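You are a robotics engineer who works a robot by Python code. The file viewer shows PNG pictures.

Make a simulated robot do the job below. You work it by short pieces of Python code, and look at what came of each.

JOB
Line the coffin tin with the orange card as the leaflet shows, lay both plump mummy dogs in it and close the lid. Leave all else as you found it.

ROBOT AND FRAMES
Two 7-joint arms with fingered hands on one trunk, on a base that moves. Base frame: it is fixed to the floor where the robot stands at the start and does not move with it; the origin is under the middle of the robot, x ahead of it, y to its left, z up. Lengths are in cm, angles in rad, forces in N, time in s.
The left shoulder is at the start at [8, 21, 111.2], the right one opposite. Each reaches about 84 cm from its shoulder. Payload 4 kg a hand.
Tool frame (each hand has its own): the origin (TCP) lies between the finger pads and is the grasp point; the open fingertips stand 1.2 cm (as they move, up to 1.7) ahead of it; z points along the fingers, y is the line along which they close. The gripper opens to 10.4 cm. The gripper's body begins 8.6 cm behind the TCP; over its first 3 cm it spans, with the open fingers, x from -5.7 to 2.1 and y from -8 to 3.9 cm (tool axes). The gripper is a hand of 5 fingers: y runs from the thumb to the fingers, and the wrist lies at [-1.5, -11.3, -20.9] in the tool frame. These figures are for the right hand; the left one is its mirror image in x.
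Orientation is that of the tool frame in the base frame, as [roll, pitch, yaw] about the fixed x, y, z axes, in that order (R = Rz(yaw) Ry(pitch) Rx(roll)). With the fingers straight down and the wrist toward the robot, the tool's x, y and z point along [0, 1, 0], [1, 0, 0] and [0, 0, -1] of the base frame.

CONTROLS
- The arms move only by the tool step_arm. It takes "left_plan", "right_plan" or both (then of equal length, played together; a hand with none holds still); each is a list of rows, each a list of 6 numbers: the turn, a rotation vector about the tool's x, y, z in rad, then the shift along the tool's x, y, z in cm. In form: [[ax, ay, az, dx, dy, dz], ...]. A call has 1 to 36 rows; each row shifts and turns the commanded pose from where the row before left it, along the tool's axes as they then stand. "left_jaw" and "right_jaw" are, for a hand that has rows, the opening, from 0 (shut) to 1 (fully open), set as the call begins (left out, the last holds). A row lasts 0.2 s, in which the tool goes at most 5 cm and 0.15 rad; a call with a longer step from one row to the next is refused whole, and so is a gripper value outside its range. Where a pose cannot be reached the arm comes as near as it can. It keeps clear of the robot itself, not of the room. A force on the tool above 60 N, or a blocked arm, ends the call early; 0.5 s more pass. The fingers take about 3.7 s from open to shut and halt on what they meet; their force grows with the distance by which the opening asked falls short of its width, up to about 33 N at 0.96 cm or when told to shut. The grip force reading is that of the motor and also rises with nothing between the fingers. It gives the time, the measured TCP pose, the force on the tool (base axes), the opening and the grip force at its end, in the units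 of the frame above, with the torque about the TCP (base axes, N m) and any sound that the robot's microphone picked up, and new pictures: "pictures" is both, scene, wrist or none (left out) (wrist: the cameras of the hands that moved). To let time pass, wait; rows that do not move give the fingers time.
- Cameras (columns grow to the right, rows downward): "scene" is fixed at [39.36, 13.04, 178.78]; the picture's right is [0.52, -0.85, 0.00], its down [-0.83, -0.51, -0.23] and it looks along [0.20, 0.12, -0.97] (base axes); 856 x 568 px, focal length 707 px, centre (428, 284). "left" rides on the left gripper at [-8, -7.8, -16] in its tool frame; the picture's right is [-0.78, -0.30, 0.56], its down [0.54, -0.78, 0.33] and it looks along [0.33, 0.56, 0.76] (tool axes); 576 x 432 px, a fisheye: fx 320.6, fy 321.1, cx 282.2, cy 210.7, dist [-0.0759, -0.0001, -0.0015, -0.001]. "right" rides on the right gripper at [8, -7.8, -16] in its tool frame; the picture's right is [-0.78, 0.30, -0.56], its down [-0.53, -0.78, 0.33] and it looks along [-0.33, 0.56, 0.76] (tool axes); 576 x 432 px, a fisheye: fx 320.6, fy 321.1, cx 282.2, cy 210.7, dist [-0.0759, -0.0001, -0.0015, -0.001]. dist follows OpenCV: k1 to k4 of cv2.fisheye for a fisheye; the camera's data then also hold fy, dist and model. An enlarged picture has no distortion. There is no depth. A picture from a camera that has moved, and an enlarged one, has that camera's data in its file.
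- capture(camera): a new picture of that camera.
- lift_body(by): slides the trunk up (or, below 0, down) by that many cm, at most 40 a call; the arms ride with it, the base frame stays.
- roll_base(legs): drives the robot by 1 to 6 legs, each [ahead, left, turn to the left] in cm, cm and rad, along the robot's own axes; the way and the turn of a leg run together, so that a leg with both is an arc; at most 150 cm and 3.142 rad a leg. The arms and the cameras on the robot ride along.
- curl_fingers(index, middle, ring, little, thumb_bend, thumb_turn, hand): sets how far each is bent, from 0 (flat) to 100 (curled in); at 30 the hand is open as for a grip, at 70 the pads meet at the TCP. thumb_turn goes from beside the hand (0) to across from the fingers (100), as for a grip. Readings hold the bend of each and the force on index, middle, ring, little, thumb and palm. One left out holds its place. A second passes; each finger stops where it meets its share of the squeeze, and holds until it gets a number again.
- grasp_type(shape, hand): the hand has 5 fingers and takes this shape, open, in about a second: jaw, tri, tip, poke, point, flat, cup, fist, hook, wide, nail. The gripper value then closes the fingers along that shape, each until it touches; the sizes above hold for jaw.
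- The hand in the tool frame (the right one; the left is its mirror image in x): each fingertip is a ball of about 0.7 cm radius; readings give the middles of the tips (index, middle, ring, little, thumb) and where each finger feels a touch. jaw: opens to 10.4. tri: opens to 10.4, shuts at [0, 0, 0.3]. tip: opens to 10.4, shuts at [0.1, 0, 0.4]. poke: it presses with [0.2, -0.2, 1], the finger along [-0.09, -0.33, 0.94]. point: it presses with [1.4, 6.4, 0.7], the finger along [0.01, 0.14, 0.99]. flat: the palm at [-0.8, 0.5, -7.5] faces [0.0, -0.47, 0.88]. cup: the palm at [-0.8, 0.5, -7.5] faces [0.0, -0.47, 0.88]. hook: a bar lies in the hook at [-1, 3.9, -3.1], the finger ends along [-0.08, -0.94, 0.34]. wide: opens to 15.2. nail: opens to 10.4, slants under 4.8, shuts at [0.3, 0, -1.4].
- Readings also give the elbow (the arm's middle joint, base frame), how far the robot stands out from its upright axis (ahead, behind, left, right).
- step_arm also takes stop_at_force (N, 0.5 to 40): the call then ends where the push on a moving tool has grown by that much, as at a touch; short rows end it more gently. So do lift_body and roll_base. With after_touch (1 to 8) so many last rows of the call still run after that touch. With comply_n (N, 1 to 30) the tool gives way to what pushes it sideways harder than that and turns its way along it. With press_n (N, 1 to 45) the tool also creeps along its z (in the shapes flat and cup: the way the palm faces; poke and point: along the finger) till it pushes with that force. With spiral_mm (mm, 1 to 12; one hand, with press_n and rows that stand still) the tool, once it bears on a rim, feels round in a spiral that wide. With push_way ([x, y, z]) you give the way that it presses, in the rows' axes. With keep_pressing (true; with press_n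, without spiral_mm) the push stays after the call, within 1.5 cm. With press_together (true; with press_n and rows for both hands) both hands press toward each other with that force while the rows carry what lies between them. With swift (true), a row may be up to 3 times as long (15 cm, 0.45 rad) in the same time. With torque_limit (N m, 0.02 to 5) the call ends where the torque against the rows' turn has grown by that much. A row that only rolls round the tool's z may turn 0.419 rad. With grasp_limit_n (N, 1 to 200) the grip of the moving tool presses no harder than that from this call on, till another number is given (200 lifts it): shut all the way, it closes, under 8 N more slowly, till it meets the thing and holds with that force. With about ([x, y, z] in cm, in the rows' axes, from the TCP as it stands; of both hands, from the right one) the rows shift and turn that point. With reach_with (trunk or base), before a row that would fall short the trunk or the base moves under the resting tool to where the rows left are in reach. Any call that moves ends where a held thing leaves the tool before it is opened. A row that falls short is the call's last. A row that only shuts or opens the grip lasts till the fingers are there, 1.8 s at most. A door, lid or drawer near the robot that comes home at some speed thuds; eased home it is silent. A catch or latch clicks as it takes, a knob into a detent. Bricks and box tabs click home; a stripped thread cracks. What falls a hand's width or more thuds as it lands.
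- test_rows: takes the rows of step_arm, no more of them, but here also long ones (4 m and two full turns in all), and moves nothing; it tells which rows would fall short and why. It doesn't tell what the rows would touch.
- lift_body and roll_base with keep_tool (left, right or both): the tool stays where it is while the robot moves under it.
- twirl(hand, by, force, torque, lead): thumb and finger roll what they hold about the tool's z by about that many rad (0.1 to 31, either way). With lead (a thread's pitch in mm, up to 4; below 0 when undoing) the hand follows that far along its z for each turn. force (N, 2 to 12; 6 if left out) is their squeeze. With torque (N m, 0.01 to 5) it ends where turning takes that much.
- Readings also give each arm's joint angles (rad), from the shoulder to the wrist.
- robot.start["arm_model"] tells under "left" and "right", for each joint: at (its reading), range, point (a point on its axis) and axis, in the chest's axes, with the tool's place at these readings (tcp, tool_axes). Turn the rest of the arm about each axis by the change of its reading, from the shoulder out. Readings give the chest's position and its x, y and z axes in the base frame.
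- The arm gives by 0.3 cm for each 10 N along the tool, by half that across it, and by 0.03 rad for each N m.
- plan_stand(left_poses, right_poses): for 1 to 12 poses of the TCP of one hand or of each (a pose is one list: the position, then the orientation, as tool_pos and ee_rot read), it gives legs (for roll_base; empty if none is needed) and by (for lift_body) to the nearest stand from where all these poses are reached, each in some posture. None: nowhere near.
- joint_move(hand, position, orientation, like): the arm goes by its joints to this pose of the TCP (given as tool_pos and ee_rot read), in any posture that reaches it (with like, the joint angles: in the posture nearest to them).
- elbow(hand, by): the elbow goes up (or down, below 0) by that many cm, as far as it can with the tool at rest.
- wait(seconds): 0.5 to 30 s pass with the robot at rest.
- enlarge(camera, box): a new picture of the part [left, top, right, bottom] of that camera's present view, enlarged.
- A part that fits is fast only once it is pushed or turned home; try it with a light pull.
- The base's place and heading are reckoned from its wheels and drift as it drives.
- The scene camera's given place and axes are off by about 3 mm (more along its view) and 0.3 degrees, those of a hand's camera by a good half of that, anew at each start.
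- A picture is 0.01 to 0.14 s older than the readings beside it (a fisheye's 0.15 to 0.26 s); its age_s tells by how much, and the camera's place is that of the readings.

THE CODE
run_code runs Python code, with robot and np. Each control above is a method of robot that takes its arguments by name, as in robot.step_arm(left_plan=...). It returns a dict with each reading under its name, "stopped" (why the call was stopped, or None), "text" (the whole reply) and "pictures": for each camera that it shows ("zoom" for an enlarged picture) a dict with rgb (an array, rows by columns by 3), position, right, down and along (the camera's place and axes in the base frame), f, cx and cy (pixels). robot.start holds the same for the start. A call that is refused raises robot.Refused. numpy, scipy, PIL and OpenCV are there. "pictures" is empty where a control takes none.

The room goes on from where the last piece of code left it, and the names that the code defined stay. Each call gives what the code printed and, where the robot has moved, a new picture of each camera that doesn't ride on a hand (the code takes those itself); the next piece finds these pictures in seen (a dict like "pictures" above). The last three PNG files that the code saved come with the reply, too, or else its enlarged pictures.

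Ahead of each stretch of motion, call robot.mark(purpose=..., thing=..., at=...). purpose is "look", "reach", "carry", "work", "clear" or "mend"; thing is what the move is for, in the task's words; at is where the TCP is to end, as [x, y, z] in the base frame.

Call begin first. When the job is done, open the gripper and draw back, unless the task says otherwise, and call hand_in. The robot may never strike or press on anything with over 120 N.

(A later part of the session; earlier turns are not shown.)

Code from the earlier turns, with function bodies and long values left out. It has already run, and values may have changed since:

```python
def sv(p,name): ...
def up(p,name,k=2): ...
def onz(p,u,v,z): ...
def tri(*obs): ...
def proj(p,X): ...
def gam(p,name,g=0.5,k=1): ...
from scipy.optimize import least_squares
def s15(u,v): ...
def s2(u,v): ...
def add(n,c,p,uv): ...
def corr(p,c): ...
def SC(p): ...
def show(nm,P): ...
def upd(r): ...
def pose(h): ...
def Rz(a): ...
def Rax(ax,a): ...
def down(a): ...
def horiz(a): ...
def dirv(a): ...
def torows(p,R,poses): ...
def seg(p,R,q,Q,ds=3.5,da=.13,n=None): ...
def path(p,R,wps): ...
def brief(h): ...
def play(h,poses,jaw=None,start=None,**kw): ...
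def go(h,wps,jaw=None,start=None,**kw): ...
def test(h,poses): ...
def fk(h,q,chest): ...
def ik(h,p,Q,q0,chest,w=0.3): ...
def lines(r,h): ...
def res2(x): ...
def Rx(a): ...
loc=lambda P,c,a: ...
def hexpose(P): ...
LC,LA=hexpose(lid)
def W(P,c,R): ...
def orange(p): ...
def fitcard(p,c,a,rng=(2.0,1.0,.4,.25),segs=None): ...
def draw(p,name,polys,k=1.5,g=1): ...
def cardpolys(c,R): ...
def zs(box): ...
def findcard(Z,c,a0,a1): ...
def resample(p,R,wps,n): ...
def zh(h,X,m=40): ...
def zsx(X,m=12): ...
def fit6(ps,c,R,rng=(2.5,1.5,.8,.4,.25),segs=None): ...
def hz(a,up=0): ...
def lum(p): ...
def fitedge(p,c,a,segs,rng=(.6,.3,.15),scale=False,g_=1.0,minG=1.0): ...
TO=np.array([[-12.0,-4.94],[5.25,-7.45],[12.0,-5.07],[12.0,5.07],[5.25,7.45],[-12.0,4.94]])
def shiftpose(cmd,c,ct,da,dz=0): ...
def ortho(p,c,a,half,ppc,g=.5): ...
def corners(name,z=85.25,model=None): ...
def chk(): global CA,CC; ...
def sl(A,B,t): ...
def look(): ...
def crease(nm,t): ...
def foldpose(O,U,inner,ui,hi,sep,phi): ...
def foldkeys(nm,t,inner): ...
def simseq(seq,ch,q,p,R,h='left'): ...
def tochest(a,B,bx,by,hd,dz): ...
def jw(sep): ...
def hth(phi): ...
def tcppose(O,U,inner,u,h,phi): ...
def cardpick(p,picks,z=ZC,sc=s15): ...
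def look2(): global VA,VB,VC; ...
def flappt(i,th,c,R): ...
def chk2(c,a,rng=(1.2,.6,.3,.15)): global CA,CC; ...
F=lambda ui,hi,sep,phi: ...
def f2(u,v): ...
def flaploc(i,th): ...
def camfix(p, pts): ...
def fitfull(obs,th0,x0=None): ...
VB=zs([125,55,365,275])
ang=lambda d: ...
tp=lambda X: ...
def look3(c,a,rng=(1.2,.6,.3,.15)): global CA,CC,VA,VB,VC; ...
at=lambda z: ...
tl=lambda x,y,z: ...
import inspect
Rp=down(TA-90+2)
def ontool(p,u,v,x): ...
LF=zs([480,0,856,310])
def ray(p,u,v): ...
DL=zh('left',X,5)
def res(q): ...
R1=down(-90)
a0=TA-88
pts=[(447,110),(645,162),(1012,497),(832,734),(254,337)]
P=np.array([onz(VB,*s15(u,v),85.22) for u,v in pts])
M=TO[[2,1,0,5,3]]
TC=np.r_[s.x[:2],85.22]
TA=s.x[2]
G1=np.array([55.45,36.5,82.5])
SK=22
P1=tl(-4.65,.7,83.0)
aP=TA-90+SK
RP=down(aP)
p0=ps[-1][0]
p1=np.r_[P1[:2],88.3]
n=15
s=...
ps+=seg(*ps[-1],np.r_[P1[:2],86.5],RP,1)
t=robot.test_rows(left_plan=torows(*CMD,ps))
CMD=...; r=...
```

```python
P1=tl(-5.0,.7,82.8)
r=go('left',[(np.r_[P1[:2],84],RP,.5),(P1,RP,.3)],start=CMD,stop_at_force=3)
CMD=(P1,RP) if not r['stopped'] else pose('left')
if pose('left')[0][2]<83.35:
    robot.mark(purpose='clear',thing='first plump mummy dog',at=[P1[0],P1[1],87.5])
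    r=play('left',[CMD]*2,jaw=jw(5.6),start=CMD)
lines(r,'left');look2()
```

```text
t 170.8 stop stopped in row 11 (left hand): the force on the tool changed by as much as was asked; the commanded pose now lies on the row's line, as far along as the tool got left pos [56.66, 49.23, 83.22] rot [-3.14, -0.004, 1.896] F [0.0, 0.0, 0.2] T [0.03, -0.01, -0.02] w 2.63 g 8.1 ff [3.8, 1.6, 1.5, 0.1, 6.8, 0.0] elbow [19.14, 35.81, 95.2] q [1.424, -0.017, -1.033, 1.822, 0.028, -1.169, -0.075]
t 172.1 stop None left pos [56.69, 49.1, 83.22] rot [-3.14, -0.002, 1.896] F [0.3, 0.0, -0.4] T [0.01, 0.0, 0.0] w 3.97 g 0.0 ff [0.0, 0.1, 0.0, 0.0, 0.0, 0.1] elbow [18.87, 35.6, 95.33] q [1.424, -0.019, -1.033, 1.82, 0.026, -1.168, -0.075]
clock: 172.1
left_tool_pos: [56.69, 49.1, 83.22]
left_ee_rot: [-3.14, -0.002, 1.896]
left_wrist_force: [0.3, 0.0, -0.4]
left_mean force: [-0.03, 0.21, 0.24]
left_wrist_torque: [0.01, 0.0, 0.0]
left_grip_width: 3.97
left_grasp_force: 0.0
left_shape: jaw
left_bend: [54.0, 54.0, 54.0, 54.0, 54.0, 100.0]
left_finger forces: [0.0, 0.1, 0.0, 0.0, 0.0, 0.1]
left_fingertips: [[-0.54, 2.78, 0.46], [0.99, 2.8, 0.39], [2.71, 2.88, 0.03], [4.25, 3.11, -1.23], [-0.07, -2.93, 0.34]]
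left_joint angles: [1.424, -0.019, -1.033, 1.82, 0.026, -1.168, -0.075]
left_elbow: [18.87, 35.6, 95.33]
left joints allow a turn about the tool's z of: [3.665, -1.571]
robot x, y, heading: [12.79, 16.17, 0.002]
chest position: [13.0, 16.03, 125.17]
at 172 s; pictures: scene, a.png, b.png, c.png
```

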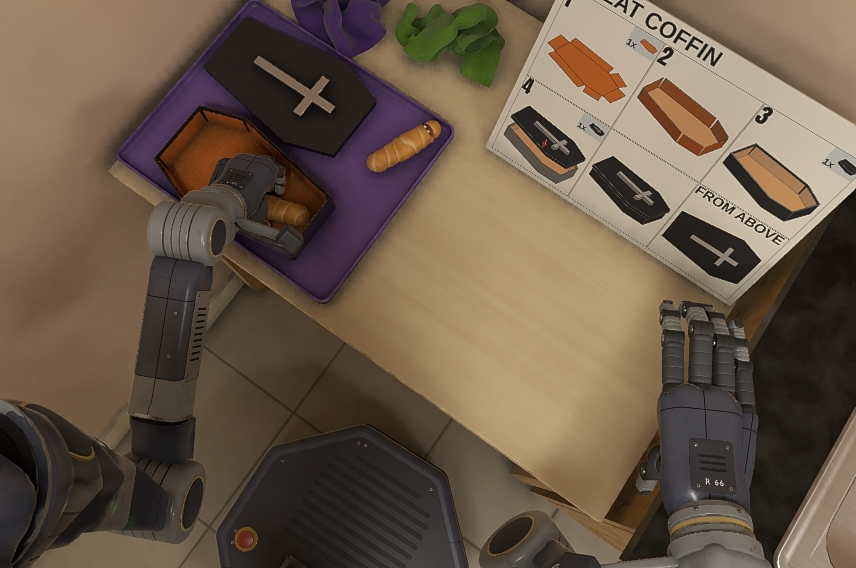

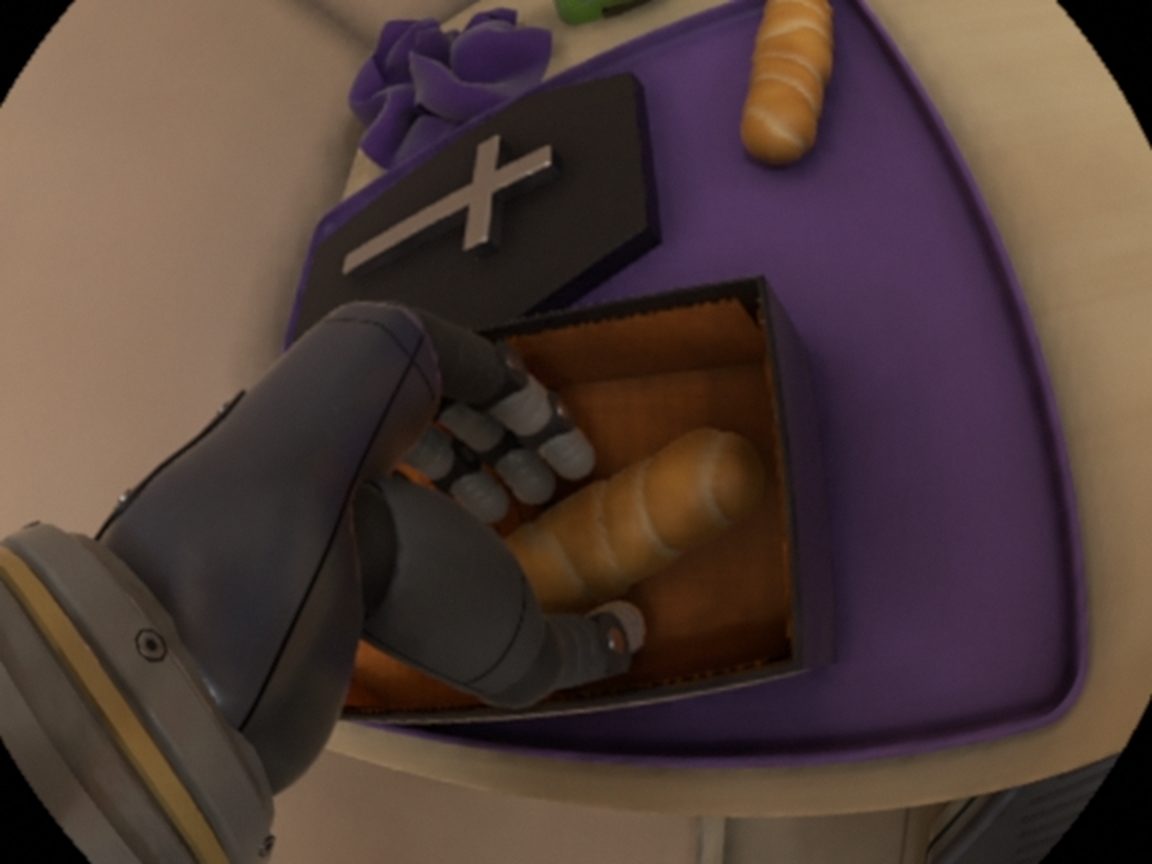

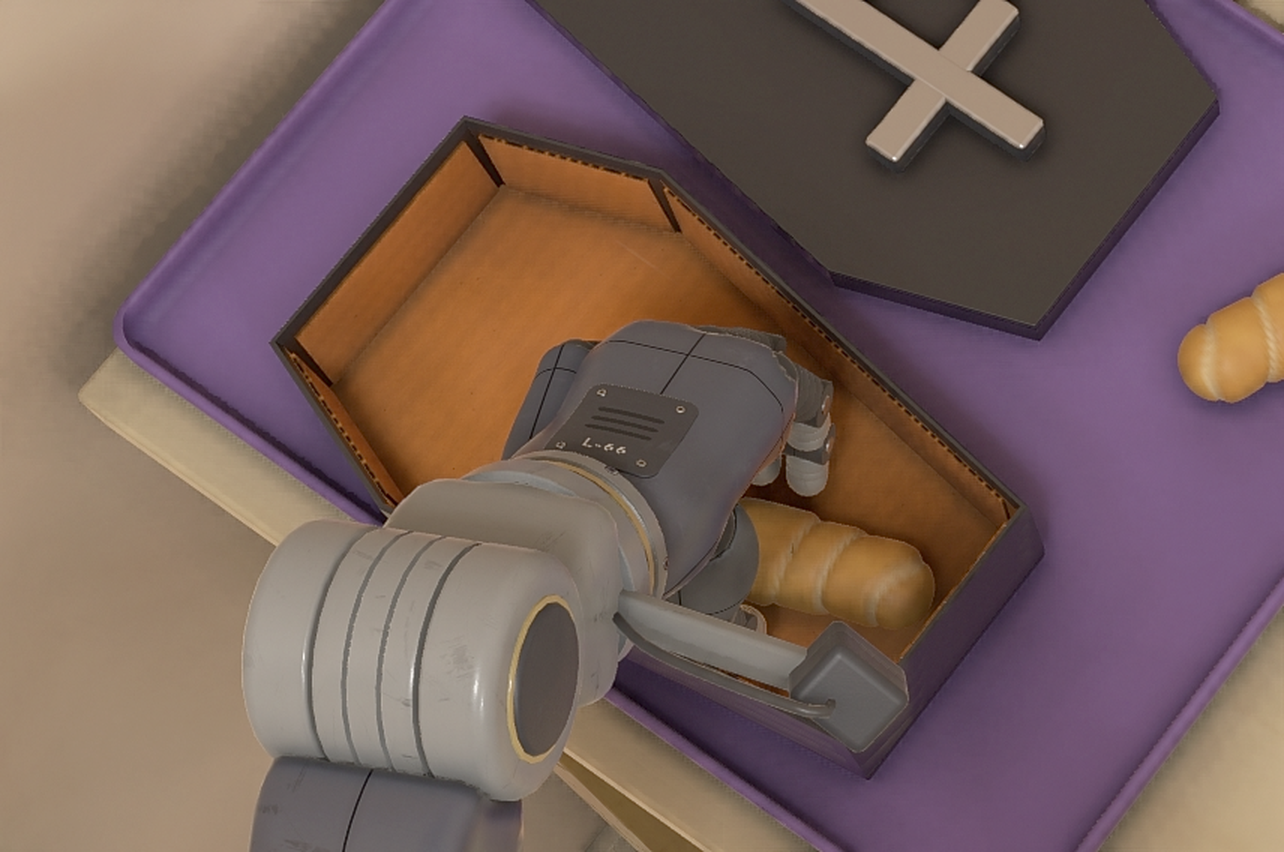

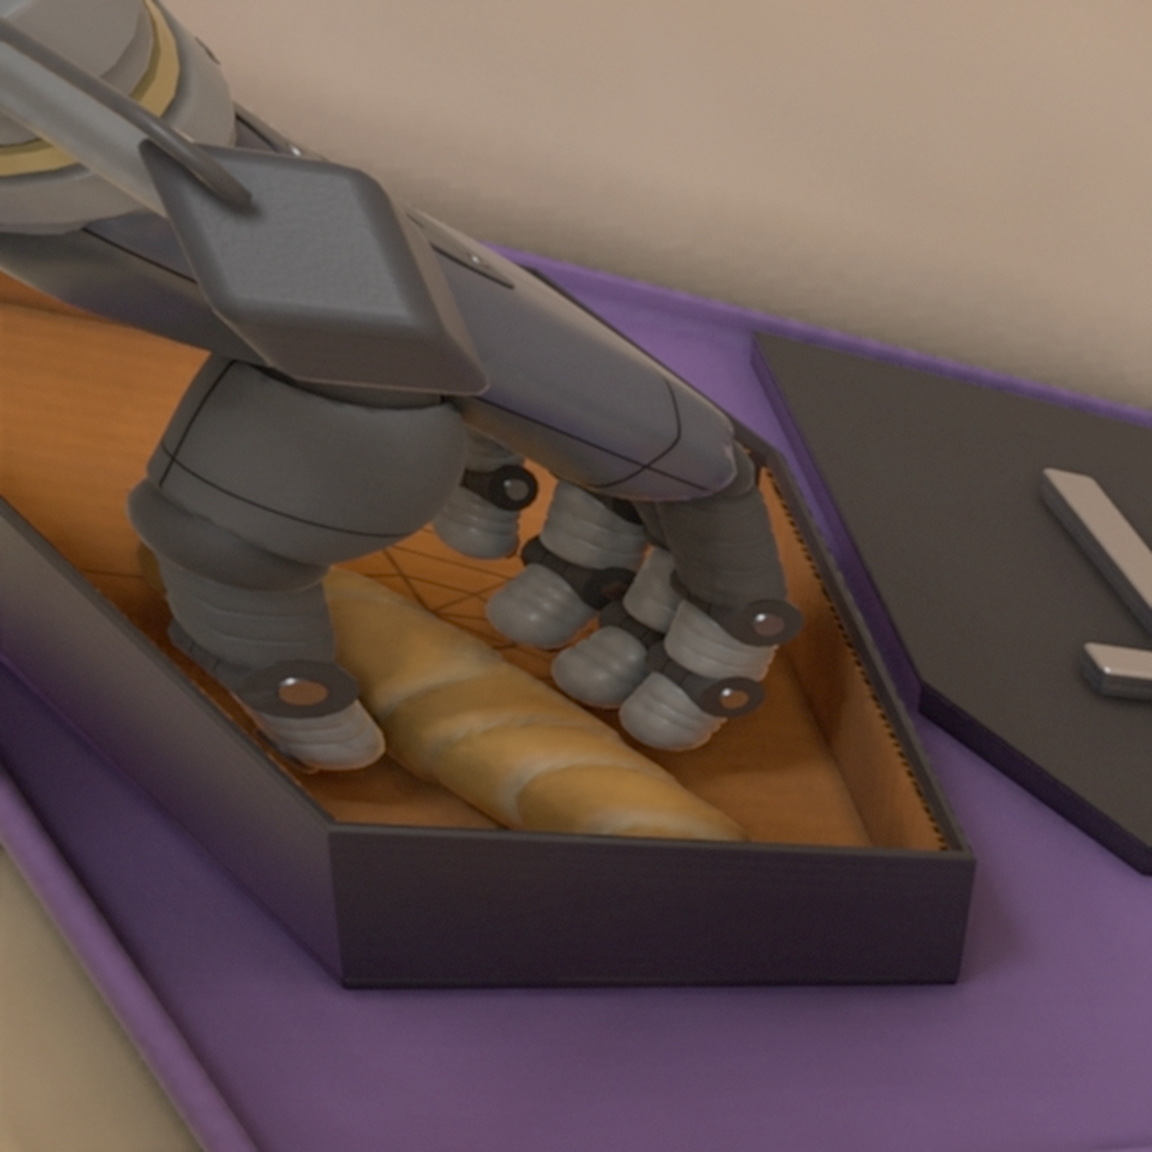

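```python
D2c=np.array([74.99,38.05,82.45])
def arc(p0,a0,p1,a1,n,h):
    out=[]
    for i in range(1,n+1):
        t=i/n;s=.5*t+.5*t*t*(3-2*t);out.append((p0+(p1-p0)*s+[0,0,h*np.sin(np.pi*t)],down(a0+(a1-a0)*t)))
    return out
PS={}
for a in (64.6,-115.4):
    G=D2c-down(a)[:,0]*.45
    ps=path(*CMD,[(np.r_[CMD[0][:2],85],RP,1),(np.r_[CMD[0][:2],88],RP,3)])
    ps+=arc(ps[-1][0],aP,G+[0,0,5],a,8 if a>0 else 17,2)
    ps+=seg(*ps[-1],G+[0,0,2.6],down(a),1.3)
    PS[a]=(G,ps)
    print(a,robot.test_rows(left_plan=torows(*CMD,ps+[(G,down(a))]))['text'])
sc=SC(seen['scene'])
print(onz(sc,487,147,80),onz(sc,729,304,80))
print(tri((LF,*s15(382,207)),(DL,*s2(377,107))))
print(tri((LF,*s15(268,408)),(DL,*s2(474,443))))
```

```text
64.6 every row is in reach
left fingertips at the last pose, as now bent (base frame): [[77.2, 40.1, 82.1], [75.8, 40.8, 82.1], [74.3, 41.6, 82.5], [72.9, 42.5, 83.7], [74.2, 35.1, 82.2]]
-115.4 left hand would fall short: row 19, 20, 22, 23 (row 19: joint 4 at its end (1 is at the shoulder); short by 0.7 cm and 0.07 rad; no clear posture reaches the last pose from here; it does with the base 10.0 cm ahead and 0.0 to the left; it does with the tool turned by [0.175, -0.489, 0.0] rad about the base axes; with reach_with the robot looks for a place from which the rows are in reach)
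left fingertips at the last pose, as now bent (base frame): [[72.9, 35.9, 82.1], [74.4, 35.2, 82.1], [75.9, 34.4, 82.5], [77.2, 33.6, 83.7], [75.9, 40.9, 82.2]]
[82.15 27.9  80.  ] [ 79.62 -13.91  80.  ]
(array([88.43, 26.56, 92.89]), [0.01, 0.01])
(array([81.74, 27.88, 80.57]), [0.11, 0.11])
at 172 s; pictures: scene
```

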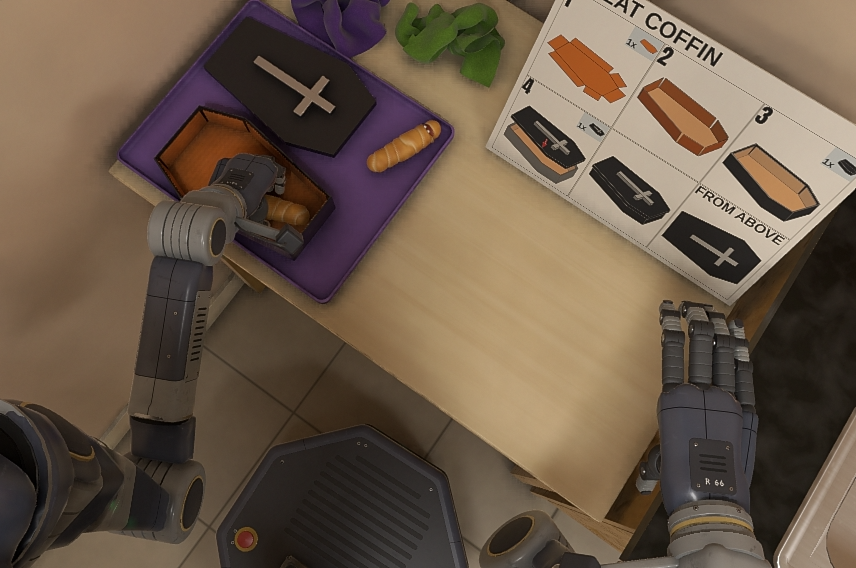

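```python
G2,ps=PS[64.6];R2=down(64.6)
robot.mark(purpose='reach',thing='second plump mummy dog',at=G2.tolist())
r=play('left',ps,jaw=jw(6.0),start=CMD);CMD=ps[-1] if not r['stopped'] else pose('left')
look2()
X=W(np.array([[-6.3,-1.72],[6.3,-1.72],[6.3,1.72],[-6.3,1.72]]),np.r_[D2c[:2],82.0],Rz(-25.4))
draw(VA,'a.png',[(X,(0,255,0),True)],k=2)
```

```text
t 175.7 stop None left pos [75.63, 37.84, 85.19] rot [-3.14, 0.004, 2.704] F [0.7, -0.1, 0.2] T [0.0, -0.01, 0.02] w 4.42 g 0.1 ff [0.1, 0.0, 0.0, 0.0, 0.0, 0.1] elbow [42.14, 42.08, 104.57] q [0.154, 0.862, -0.801, 0.885, -0.068, -1.56, 1.573]
at 176 s; pictures: scene, b.png, c.png, a.png
```

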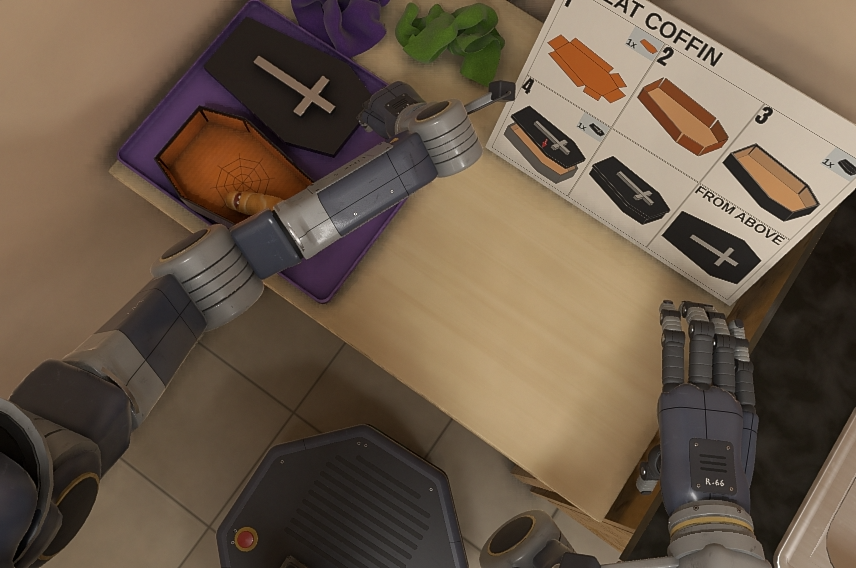

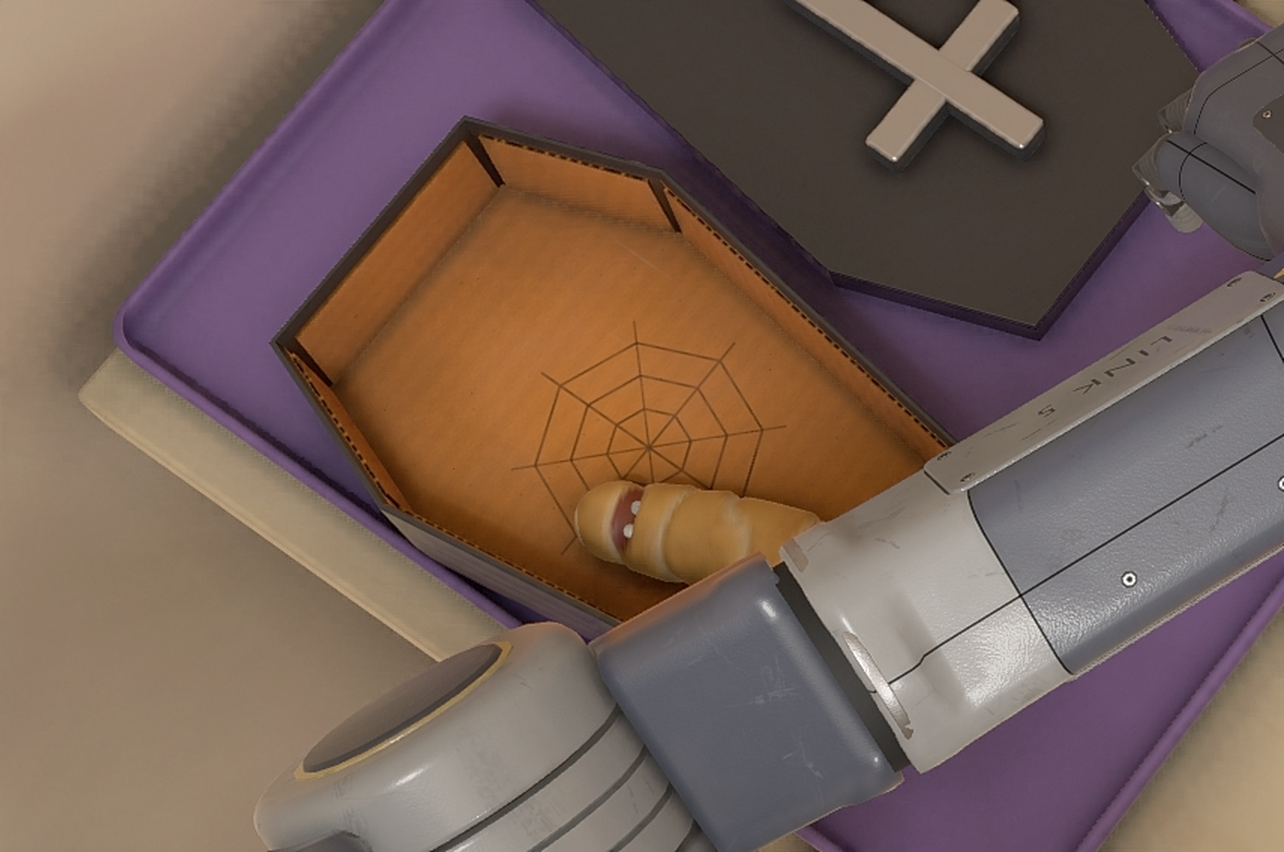

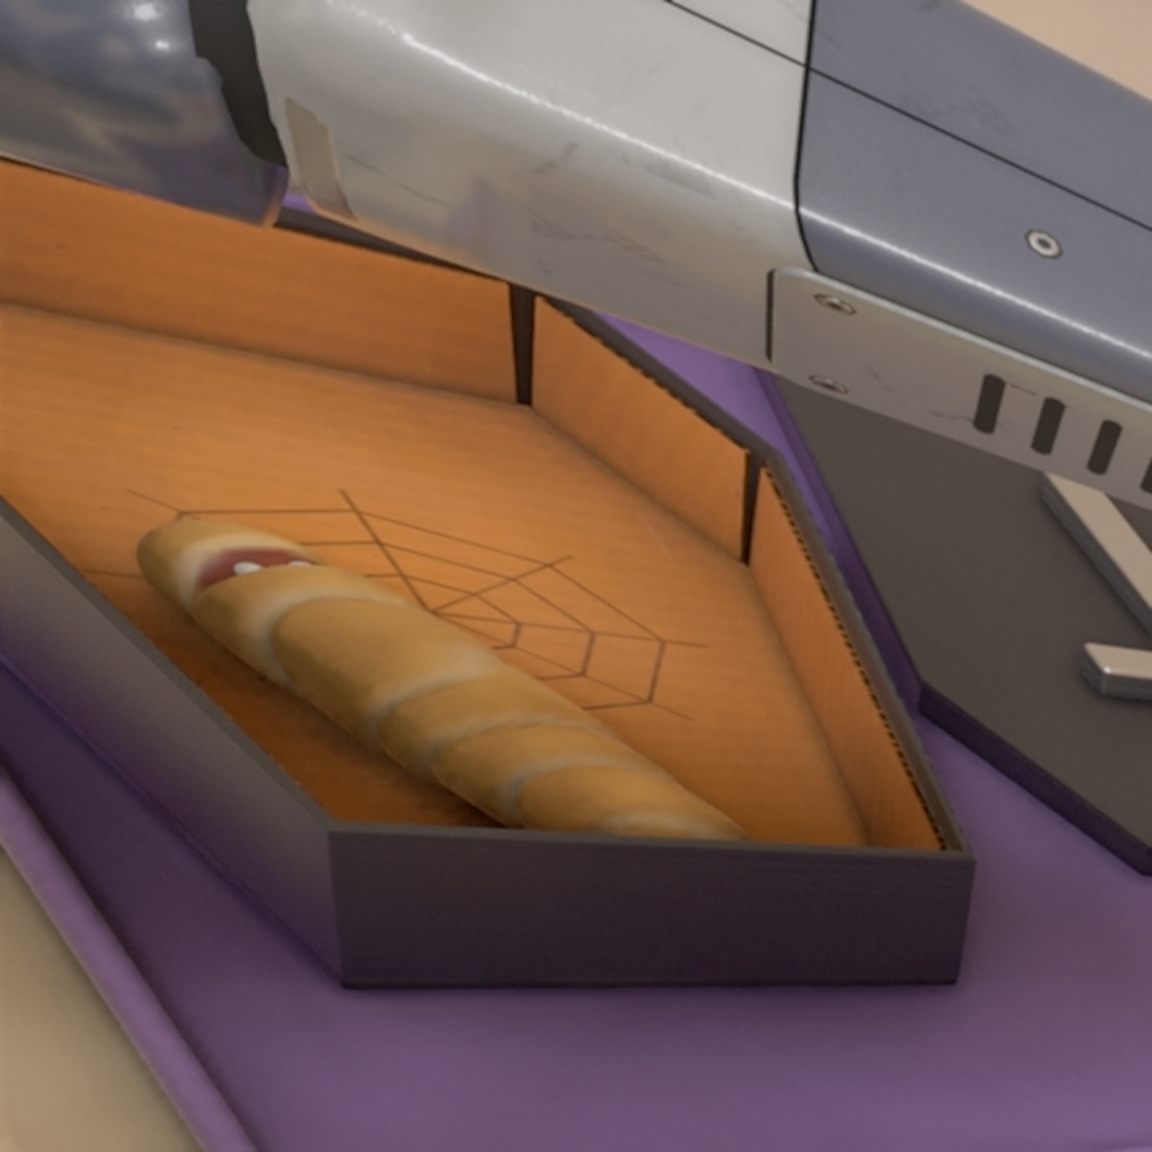

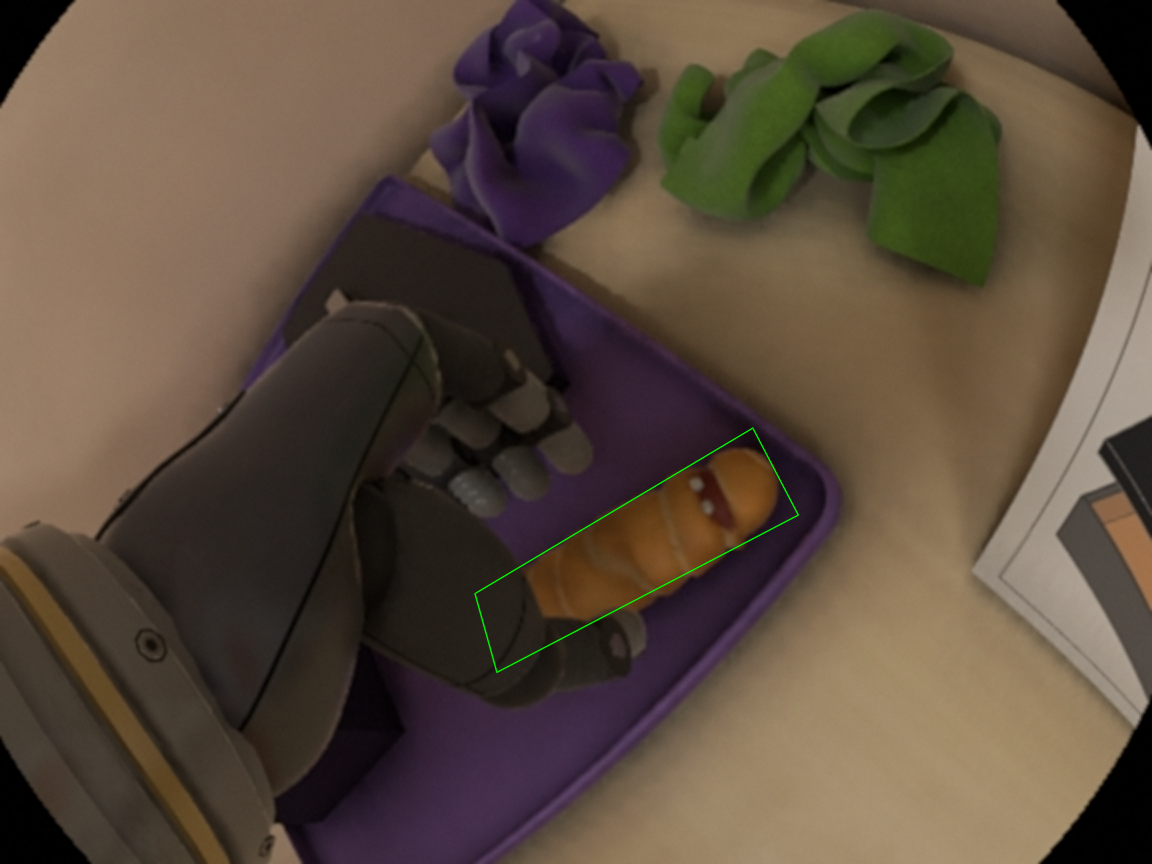

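```python
print([loc(onz(VB,*s15(u,v),82.35)[None],TC,TA).round(2).tolist() for u,v in [(575,518),(612,520),(615,481),(735,492),(815,517)]])
G2=G2-R2[:,1]*.1+[-.05,0,-.05]
r=go('left',[(G2,R2,.6)],start=CMD,stop_at_force=4)
CMD=(G2,R2) if not r['stopped'] else pose('left')
if pose('left')[0][2]<82.85:
    r=play('left',[CMD]*2,jaw=jw(3.2),start=CMD,grasp_limit_n=8)
lines(r,'left');up(robot.capture(camera='left')['pictures']['left'],'a.png')
```

```text
[[[1.15, 3.63]], [[0.08, 2.97]], [[0.87, 1.81]], [[-2.71, -0.21]], [[-5.48, -1.05]]]
t 177.1 stop None left pos [75.41, 37.83, 82.51] rot [-3.14, 0.002, 2.704] F [-0.3, -0.5, -0.1] T [0.03, 0.02, -0.03] w 4.42 g 0.0 ff [0.0, 0.0, 0.0, 0.0, 0.0, 0.0] elbow [41.86, 41.25, 104.29] q [0.134, 0.843, -0.799, 0.819, -0.08, -1.494, 1.604]
t 178.4 stop None left pos [75.41, 37.87, 82.54] rot [-3.139, 0.005, 2.703] F [0.4, -0.3, 0.5] T [0.01, 0.01, -0.03] w 2.88 g 8.0 ff [3.7, 1.6, 1.4, 0.0, 5.9, 0.0] elbow [41.86, 41.25, 104.29] q [0.136, 0.841, -0.801, 0.82, -0.082, -1.494, 1.602]
clock: 178.4
left_tool_pos: [75.41, 37.87, 82.54]
left_ee_rot: [-3.139, 0.005, 2.703]
left_wrist_force: [0.4, -0.3, 0.5]
left_mean force: [0.23, 0.14, 0.34]
left_wrist_torque: [0.01, 0.01, -0.03]
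left_grip_width: 2.88
left_grasp_force: 8.0
left_shape: jaw
left_bend: [59.0, 59.0, 61.0, 63.0, 59.0, 100.0]
left_finger forces: [3.7, 1.6, 1.4, 0.0, 5.9, 0.0]
left_fingertips: [[-0.61, 2.24, 0.38], [1.23, 2.13, 0.41], [2.64, 1.94, -0.07], [4.2, 1.82, -1.2], [-0.13, -2.25, 0.33]]
left_touch: [[-0.48, 1.73, 0.66], [1.09, 1.56, 0.61], [2.69, 1.4, 0.27], -, [0.02, -1.76, 0.47]]
left_joint angles: [0.136, 0.841, -0.801, 0.82, -0.082, -1.494, 1.602]
left_elbow: [41.86, 41.25, 104.29]
left joints allow a turn about the tool's z of: [2.443, -0.524]
robot x, y, heading: [12.79, 16.17, 0.002]
chest position: [13.11, 16.1, 125.18]
at 178 s; pictures: scene, a.png
```

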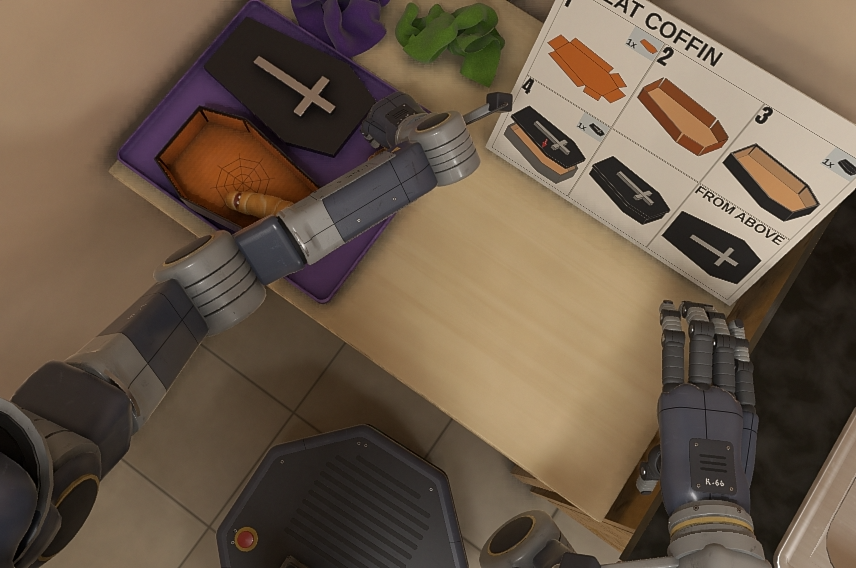

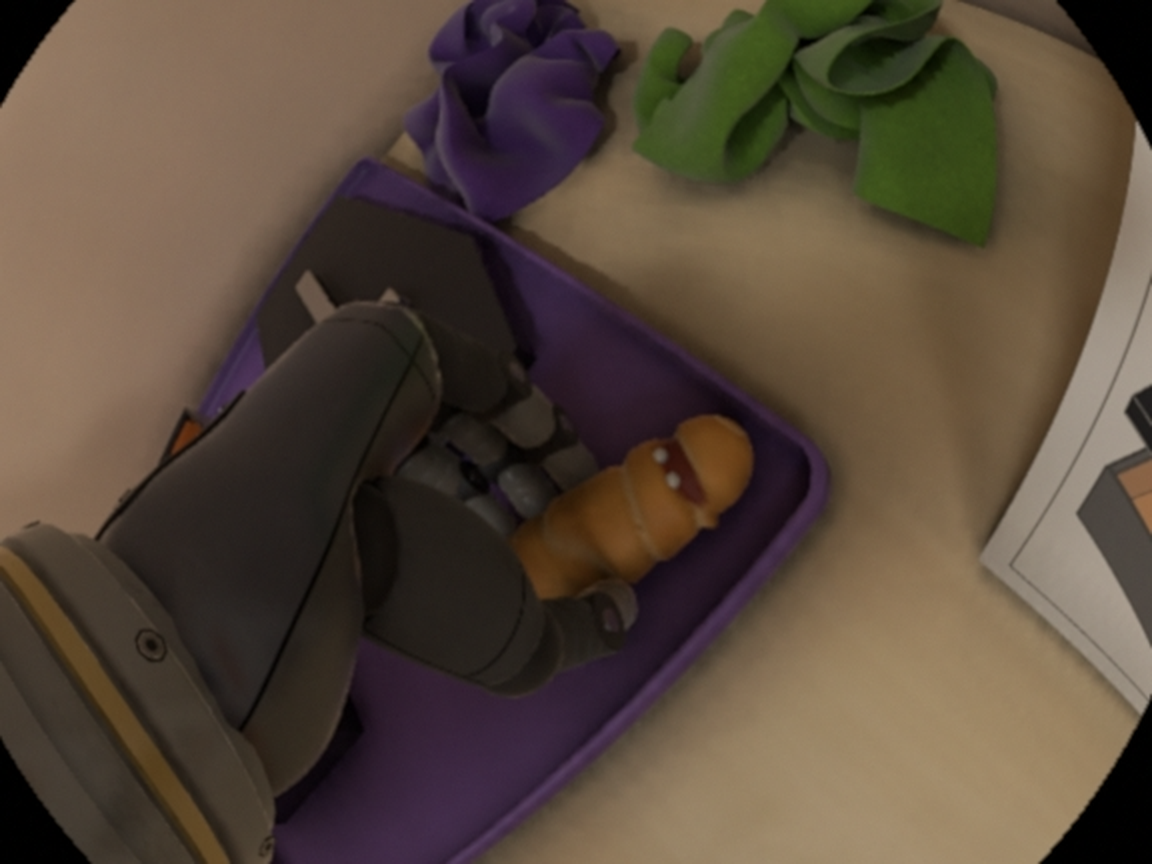

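```python
P2=tl(4.05,.15,82.75)
robot.mark(purpose='carry',thing='second plump mummy dog',at=P2.tolist())
ps=path(*CMD,[(G2+[0,0,1.4],R2,.7),(G2+[0,0,5.0],R2,1.8)])
ps+=arc(ps[-1][0],64.6,np.r_[P2[:2],88.5],aP,11,2.2)
ps+=seg(*ps[-1],np.r_[P2[:2],86.2],RP,1.2)
t=robot.test_rows(left_plan=torows(*CMD,ps));print(t['text'])
if 'every row' in t['text']:
    r=play('left',ps,start=CMD);CMD=ps[-1] if not r['stopped'] else pose('left')
    look2()
```

```text
every row is in reach
left fingertips at the last pose, as now bent (base frame): [[60.1, 58.3, 85.8], [59.5, 59.9, 85.8], [58.7, 61.3, 86.2], [58.1, 62.7, 87.4], [55.7, 57.3, 85.9]]
t 182.9 stop None left pos [57.87, 58.19, 86.12] rot [3.137, 0.003, 1.903] F [0.3, 0.3, -1.2] T [-0.01, 0.0, -0.05] w 2.67 g 8.2 ff [3.7, 1.6, 1.2, 0.1, 6.4, 0.1] elbow [20.17, 45.32, 96.21] q [1.438, 0.318, -0.979, 1.705, 0.323, -1.227, -0.066]
at 183 s; pictures: scene, a.png, b.png, c.png
```

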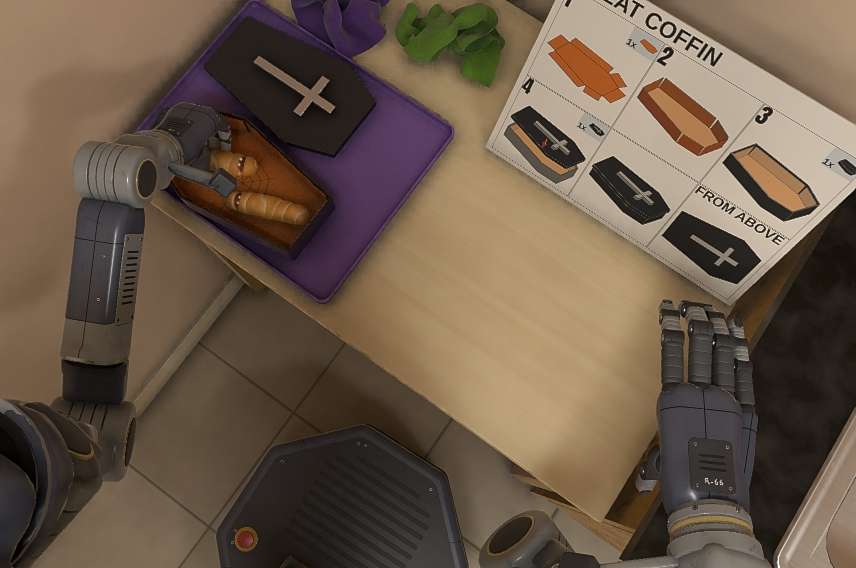

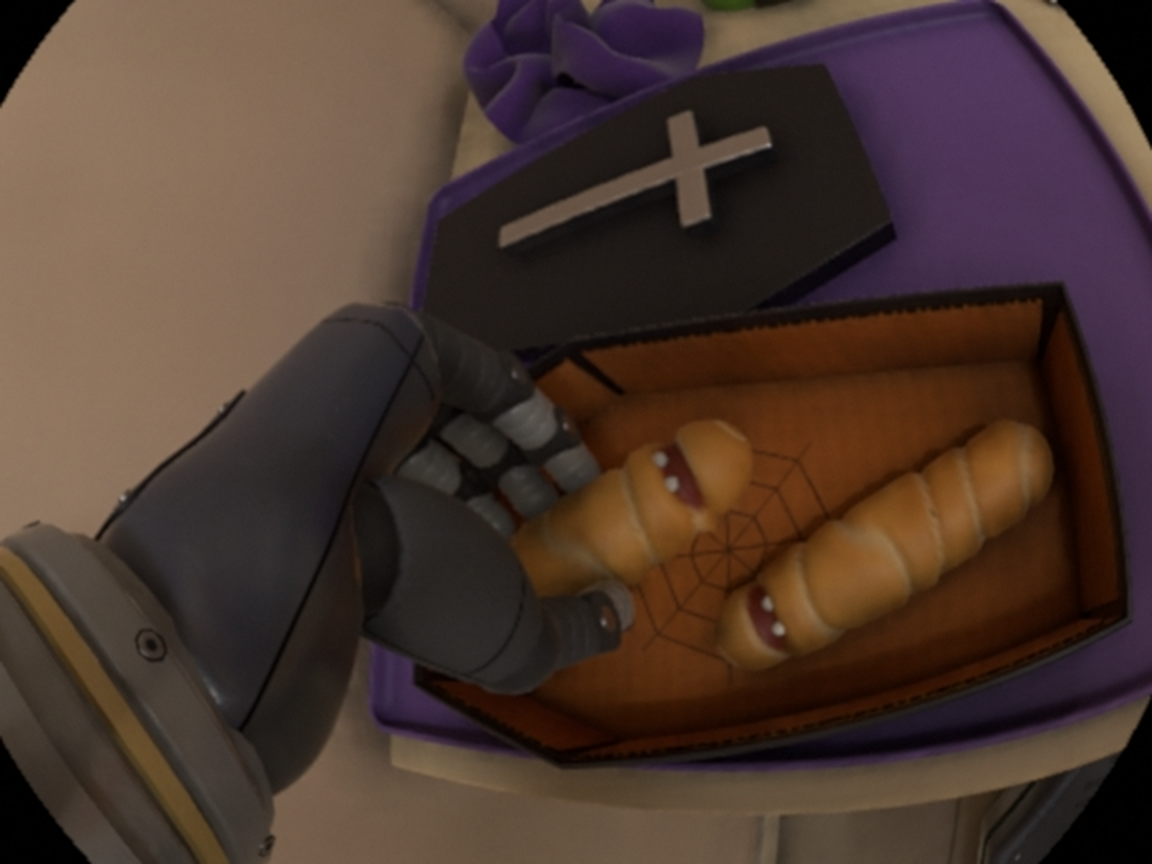

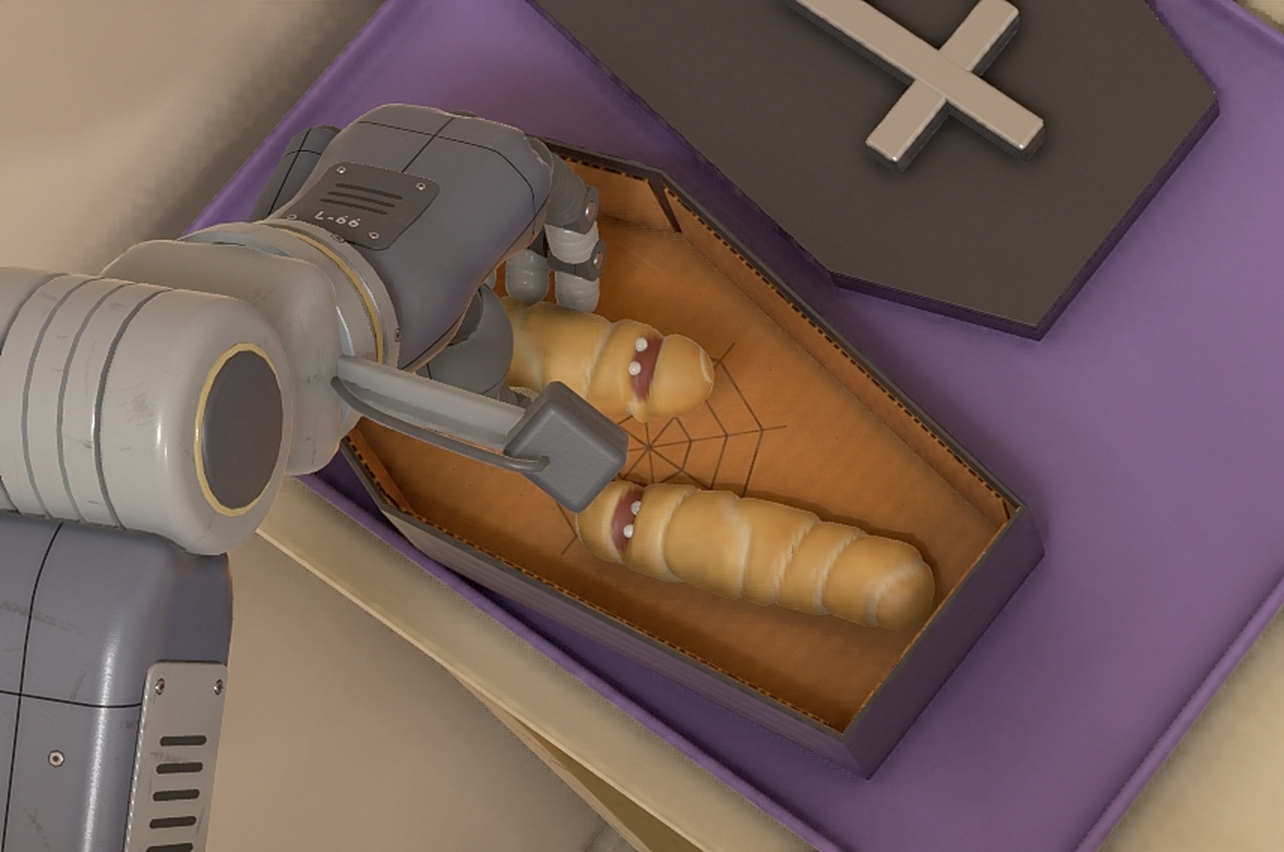

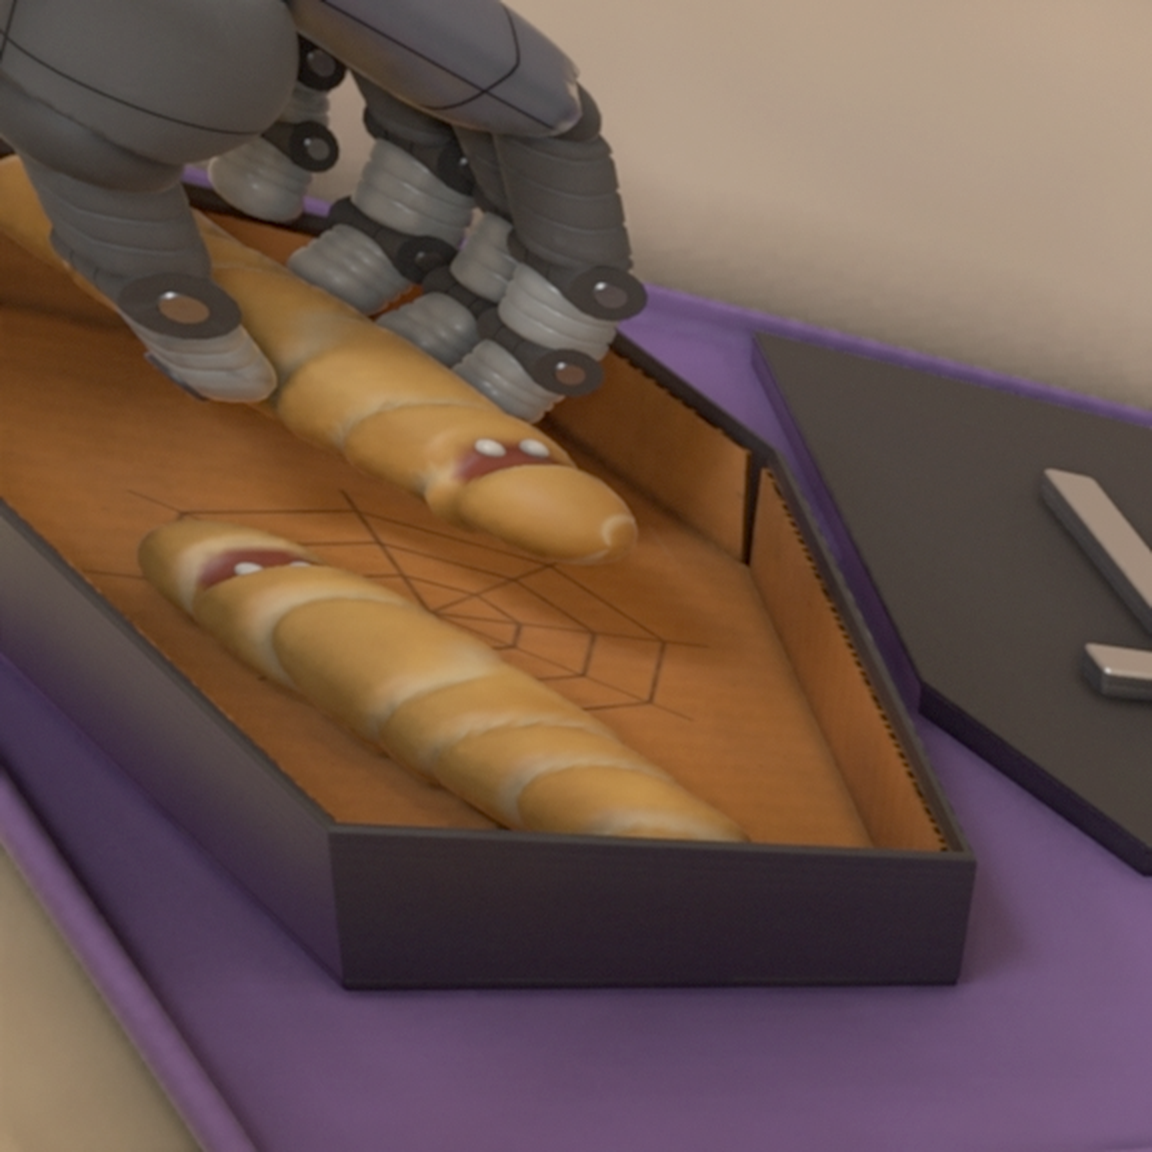

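```python
P2=tl(3.95,.15,82.7)
r=go('left',[(np.r_[P2[:2],83.9],RP,.5),(P2,RP,.3)],start=CMD,stop_at_force=3)
CMD=(P2,RP) if not r['stopped'] else pose('left')
if pose('left')[0][2]<83.3:
    robot.mark(purpose='clear',thing='second plump mummy dog',at=[P2[0],P2[1],88])
    r=play('left',[CMD]*2,jaw=jw(5.6),start=CMD)
look2()
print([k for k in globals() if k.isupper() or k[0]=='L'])
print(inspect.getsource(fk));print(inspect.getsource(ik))
print(robot.start['arm_model']['left'])
print(LC,LA)
```

```text
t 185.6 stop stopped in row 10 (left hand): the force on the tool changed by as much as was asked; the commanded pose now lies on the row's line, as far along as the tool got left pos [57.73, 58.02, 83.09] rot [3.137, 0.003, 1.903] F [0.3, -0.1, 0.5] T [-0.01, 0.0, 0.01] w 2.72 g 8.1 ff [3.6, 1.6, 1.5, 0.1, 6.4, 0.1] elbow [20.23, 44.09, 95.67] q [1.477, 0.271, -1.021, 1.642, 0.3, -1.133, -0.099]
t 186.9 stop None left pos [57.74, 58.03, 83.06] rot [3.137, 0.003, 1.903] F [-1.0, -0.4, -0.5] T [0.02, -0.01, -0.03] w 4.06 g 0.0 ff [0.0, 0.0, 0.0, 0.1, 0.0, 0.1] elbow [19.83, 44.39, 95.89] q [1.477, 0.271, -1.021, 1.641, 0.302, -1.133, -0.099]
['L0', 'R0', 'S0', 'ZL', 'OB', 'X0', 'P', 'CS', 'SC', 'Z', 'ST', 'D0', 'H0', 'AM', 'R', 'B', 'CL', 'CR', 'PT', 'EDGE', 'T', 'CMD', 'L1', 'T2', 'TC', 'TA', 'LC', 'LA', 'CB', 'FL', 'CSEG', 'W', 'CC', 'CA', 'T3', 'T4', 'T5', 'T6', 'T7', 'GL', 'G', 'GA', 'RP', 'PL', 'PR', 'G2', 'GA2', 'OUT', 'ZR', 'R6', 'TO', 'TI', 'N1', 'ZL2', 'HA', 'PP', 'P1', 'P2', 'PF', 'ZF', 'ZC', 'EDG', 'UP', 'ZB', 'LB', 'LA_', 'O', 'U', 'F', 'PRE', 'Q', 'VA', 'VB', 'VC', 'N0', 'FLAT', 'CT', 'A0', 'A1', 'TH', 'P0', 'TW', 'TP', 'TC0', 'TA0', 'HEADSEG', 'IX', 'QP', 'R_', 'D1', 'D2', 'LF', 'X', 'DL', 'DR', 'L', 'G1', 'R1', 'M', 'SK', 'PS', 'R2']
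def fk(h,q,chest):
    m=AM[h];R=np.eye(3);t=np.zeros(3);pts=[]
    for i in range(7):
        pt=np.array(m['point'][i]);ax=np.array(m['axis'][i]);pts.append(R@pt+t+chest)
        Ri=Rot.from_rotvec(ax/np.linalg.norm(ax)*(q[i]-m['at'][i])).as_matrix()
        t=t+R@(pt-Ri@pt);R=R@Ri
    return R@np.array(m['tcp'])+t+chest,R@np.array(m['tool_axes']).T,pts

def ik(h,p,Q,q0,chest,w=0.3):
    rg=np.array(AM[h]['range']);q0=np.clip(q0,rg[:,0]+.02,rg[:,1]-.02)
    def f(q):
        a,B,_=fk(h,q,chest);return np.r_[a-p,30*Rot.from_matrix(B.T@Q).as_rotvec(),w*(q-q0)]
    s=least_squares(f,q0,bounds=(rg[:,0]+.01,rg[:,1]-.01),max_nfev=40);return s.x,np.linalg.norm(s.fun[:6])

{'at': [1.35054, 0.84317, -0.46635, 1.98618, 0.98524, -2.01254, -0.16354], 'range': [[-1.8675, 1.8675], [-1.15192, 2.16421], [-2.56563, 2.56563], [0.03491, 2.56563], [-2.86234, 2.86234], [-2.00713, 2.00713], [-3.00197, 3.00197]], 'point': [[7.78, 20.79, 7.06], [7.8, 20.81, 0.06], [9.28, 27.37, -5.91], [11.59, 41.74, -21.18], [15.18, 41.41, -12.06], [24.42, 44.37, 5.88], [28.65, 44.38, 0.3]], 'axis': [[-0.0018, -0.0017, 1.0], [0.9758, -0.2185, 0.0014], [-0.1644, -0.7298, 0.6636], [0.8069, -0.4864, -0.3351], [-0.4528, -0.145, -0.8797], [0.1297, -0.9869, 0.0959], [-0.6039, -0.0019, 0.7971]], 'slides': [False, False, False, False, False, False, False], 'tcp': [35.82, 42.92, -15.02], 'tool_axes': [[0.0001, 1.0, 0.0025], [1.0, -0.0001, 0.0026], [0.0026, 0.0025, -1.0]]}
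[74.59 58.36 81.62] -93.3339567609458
at 187 s; pictures: scene, a.png, b.png, c.png
```

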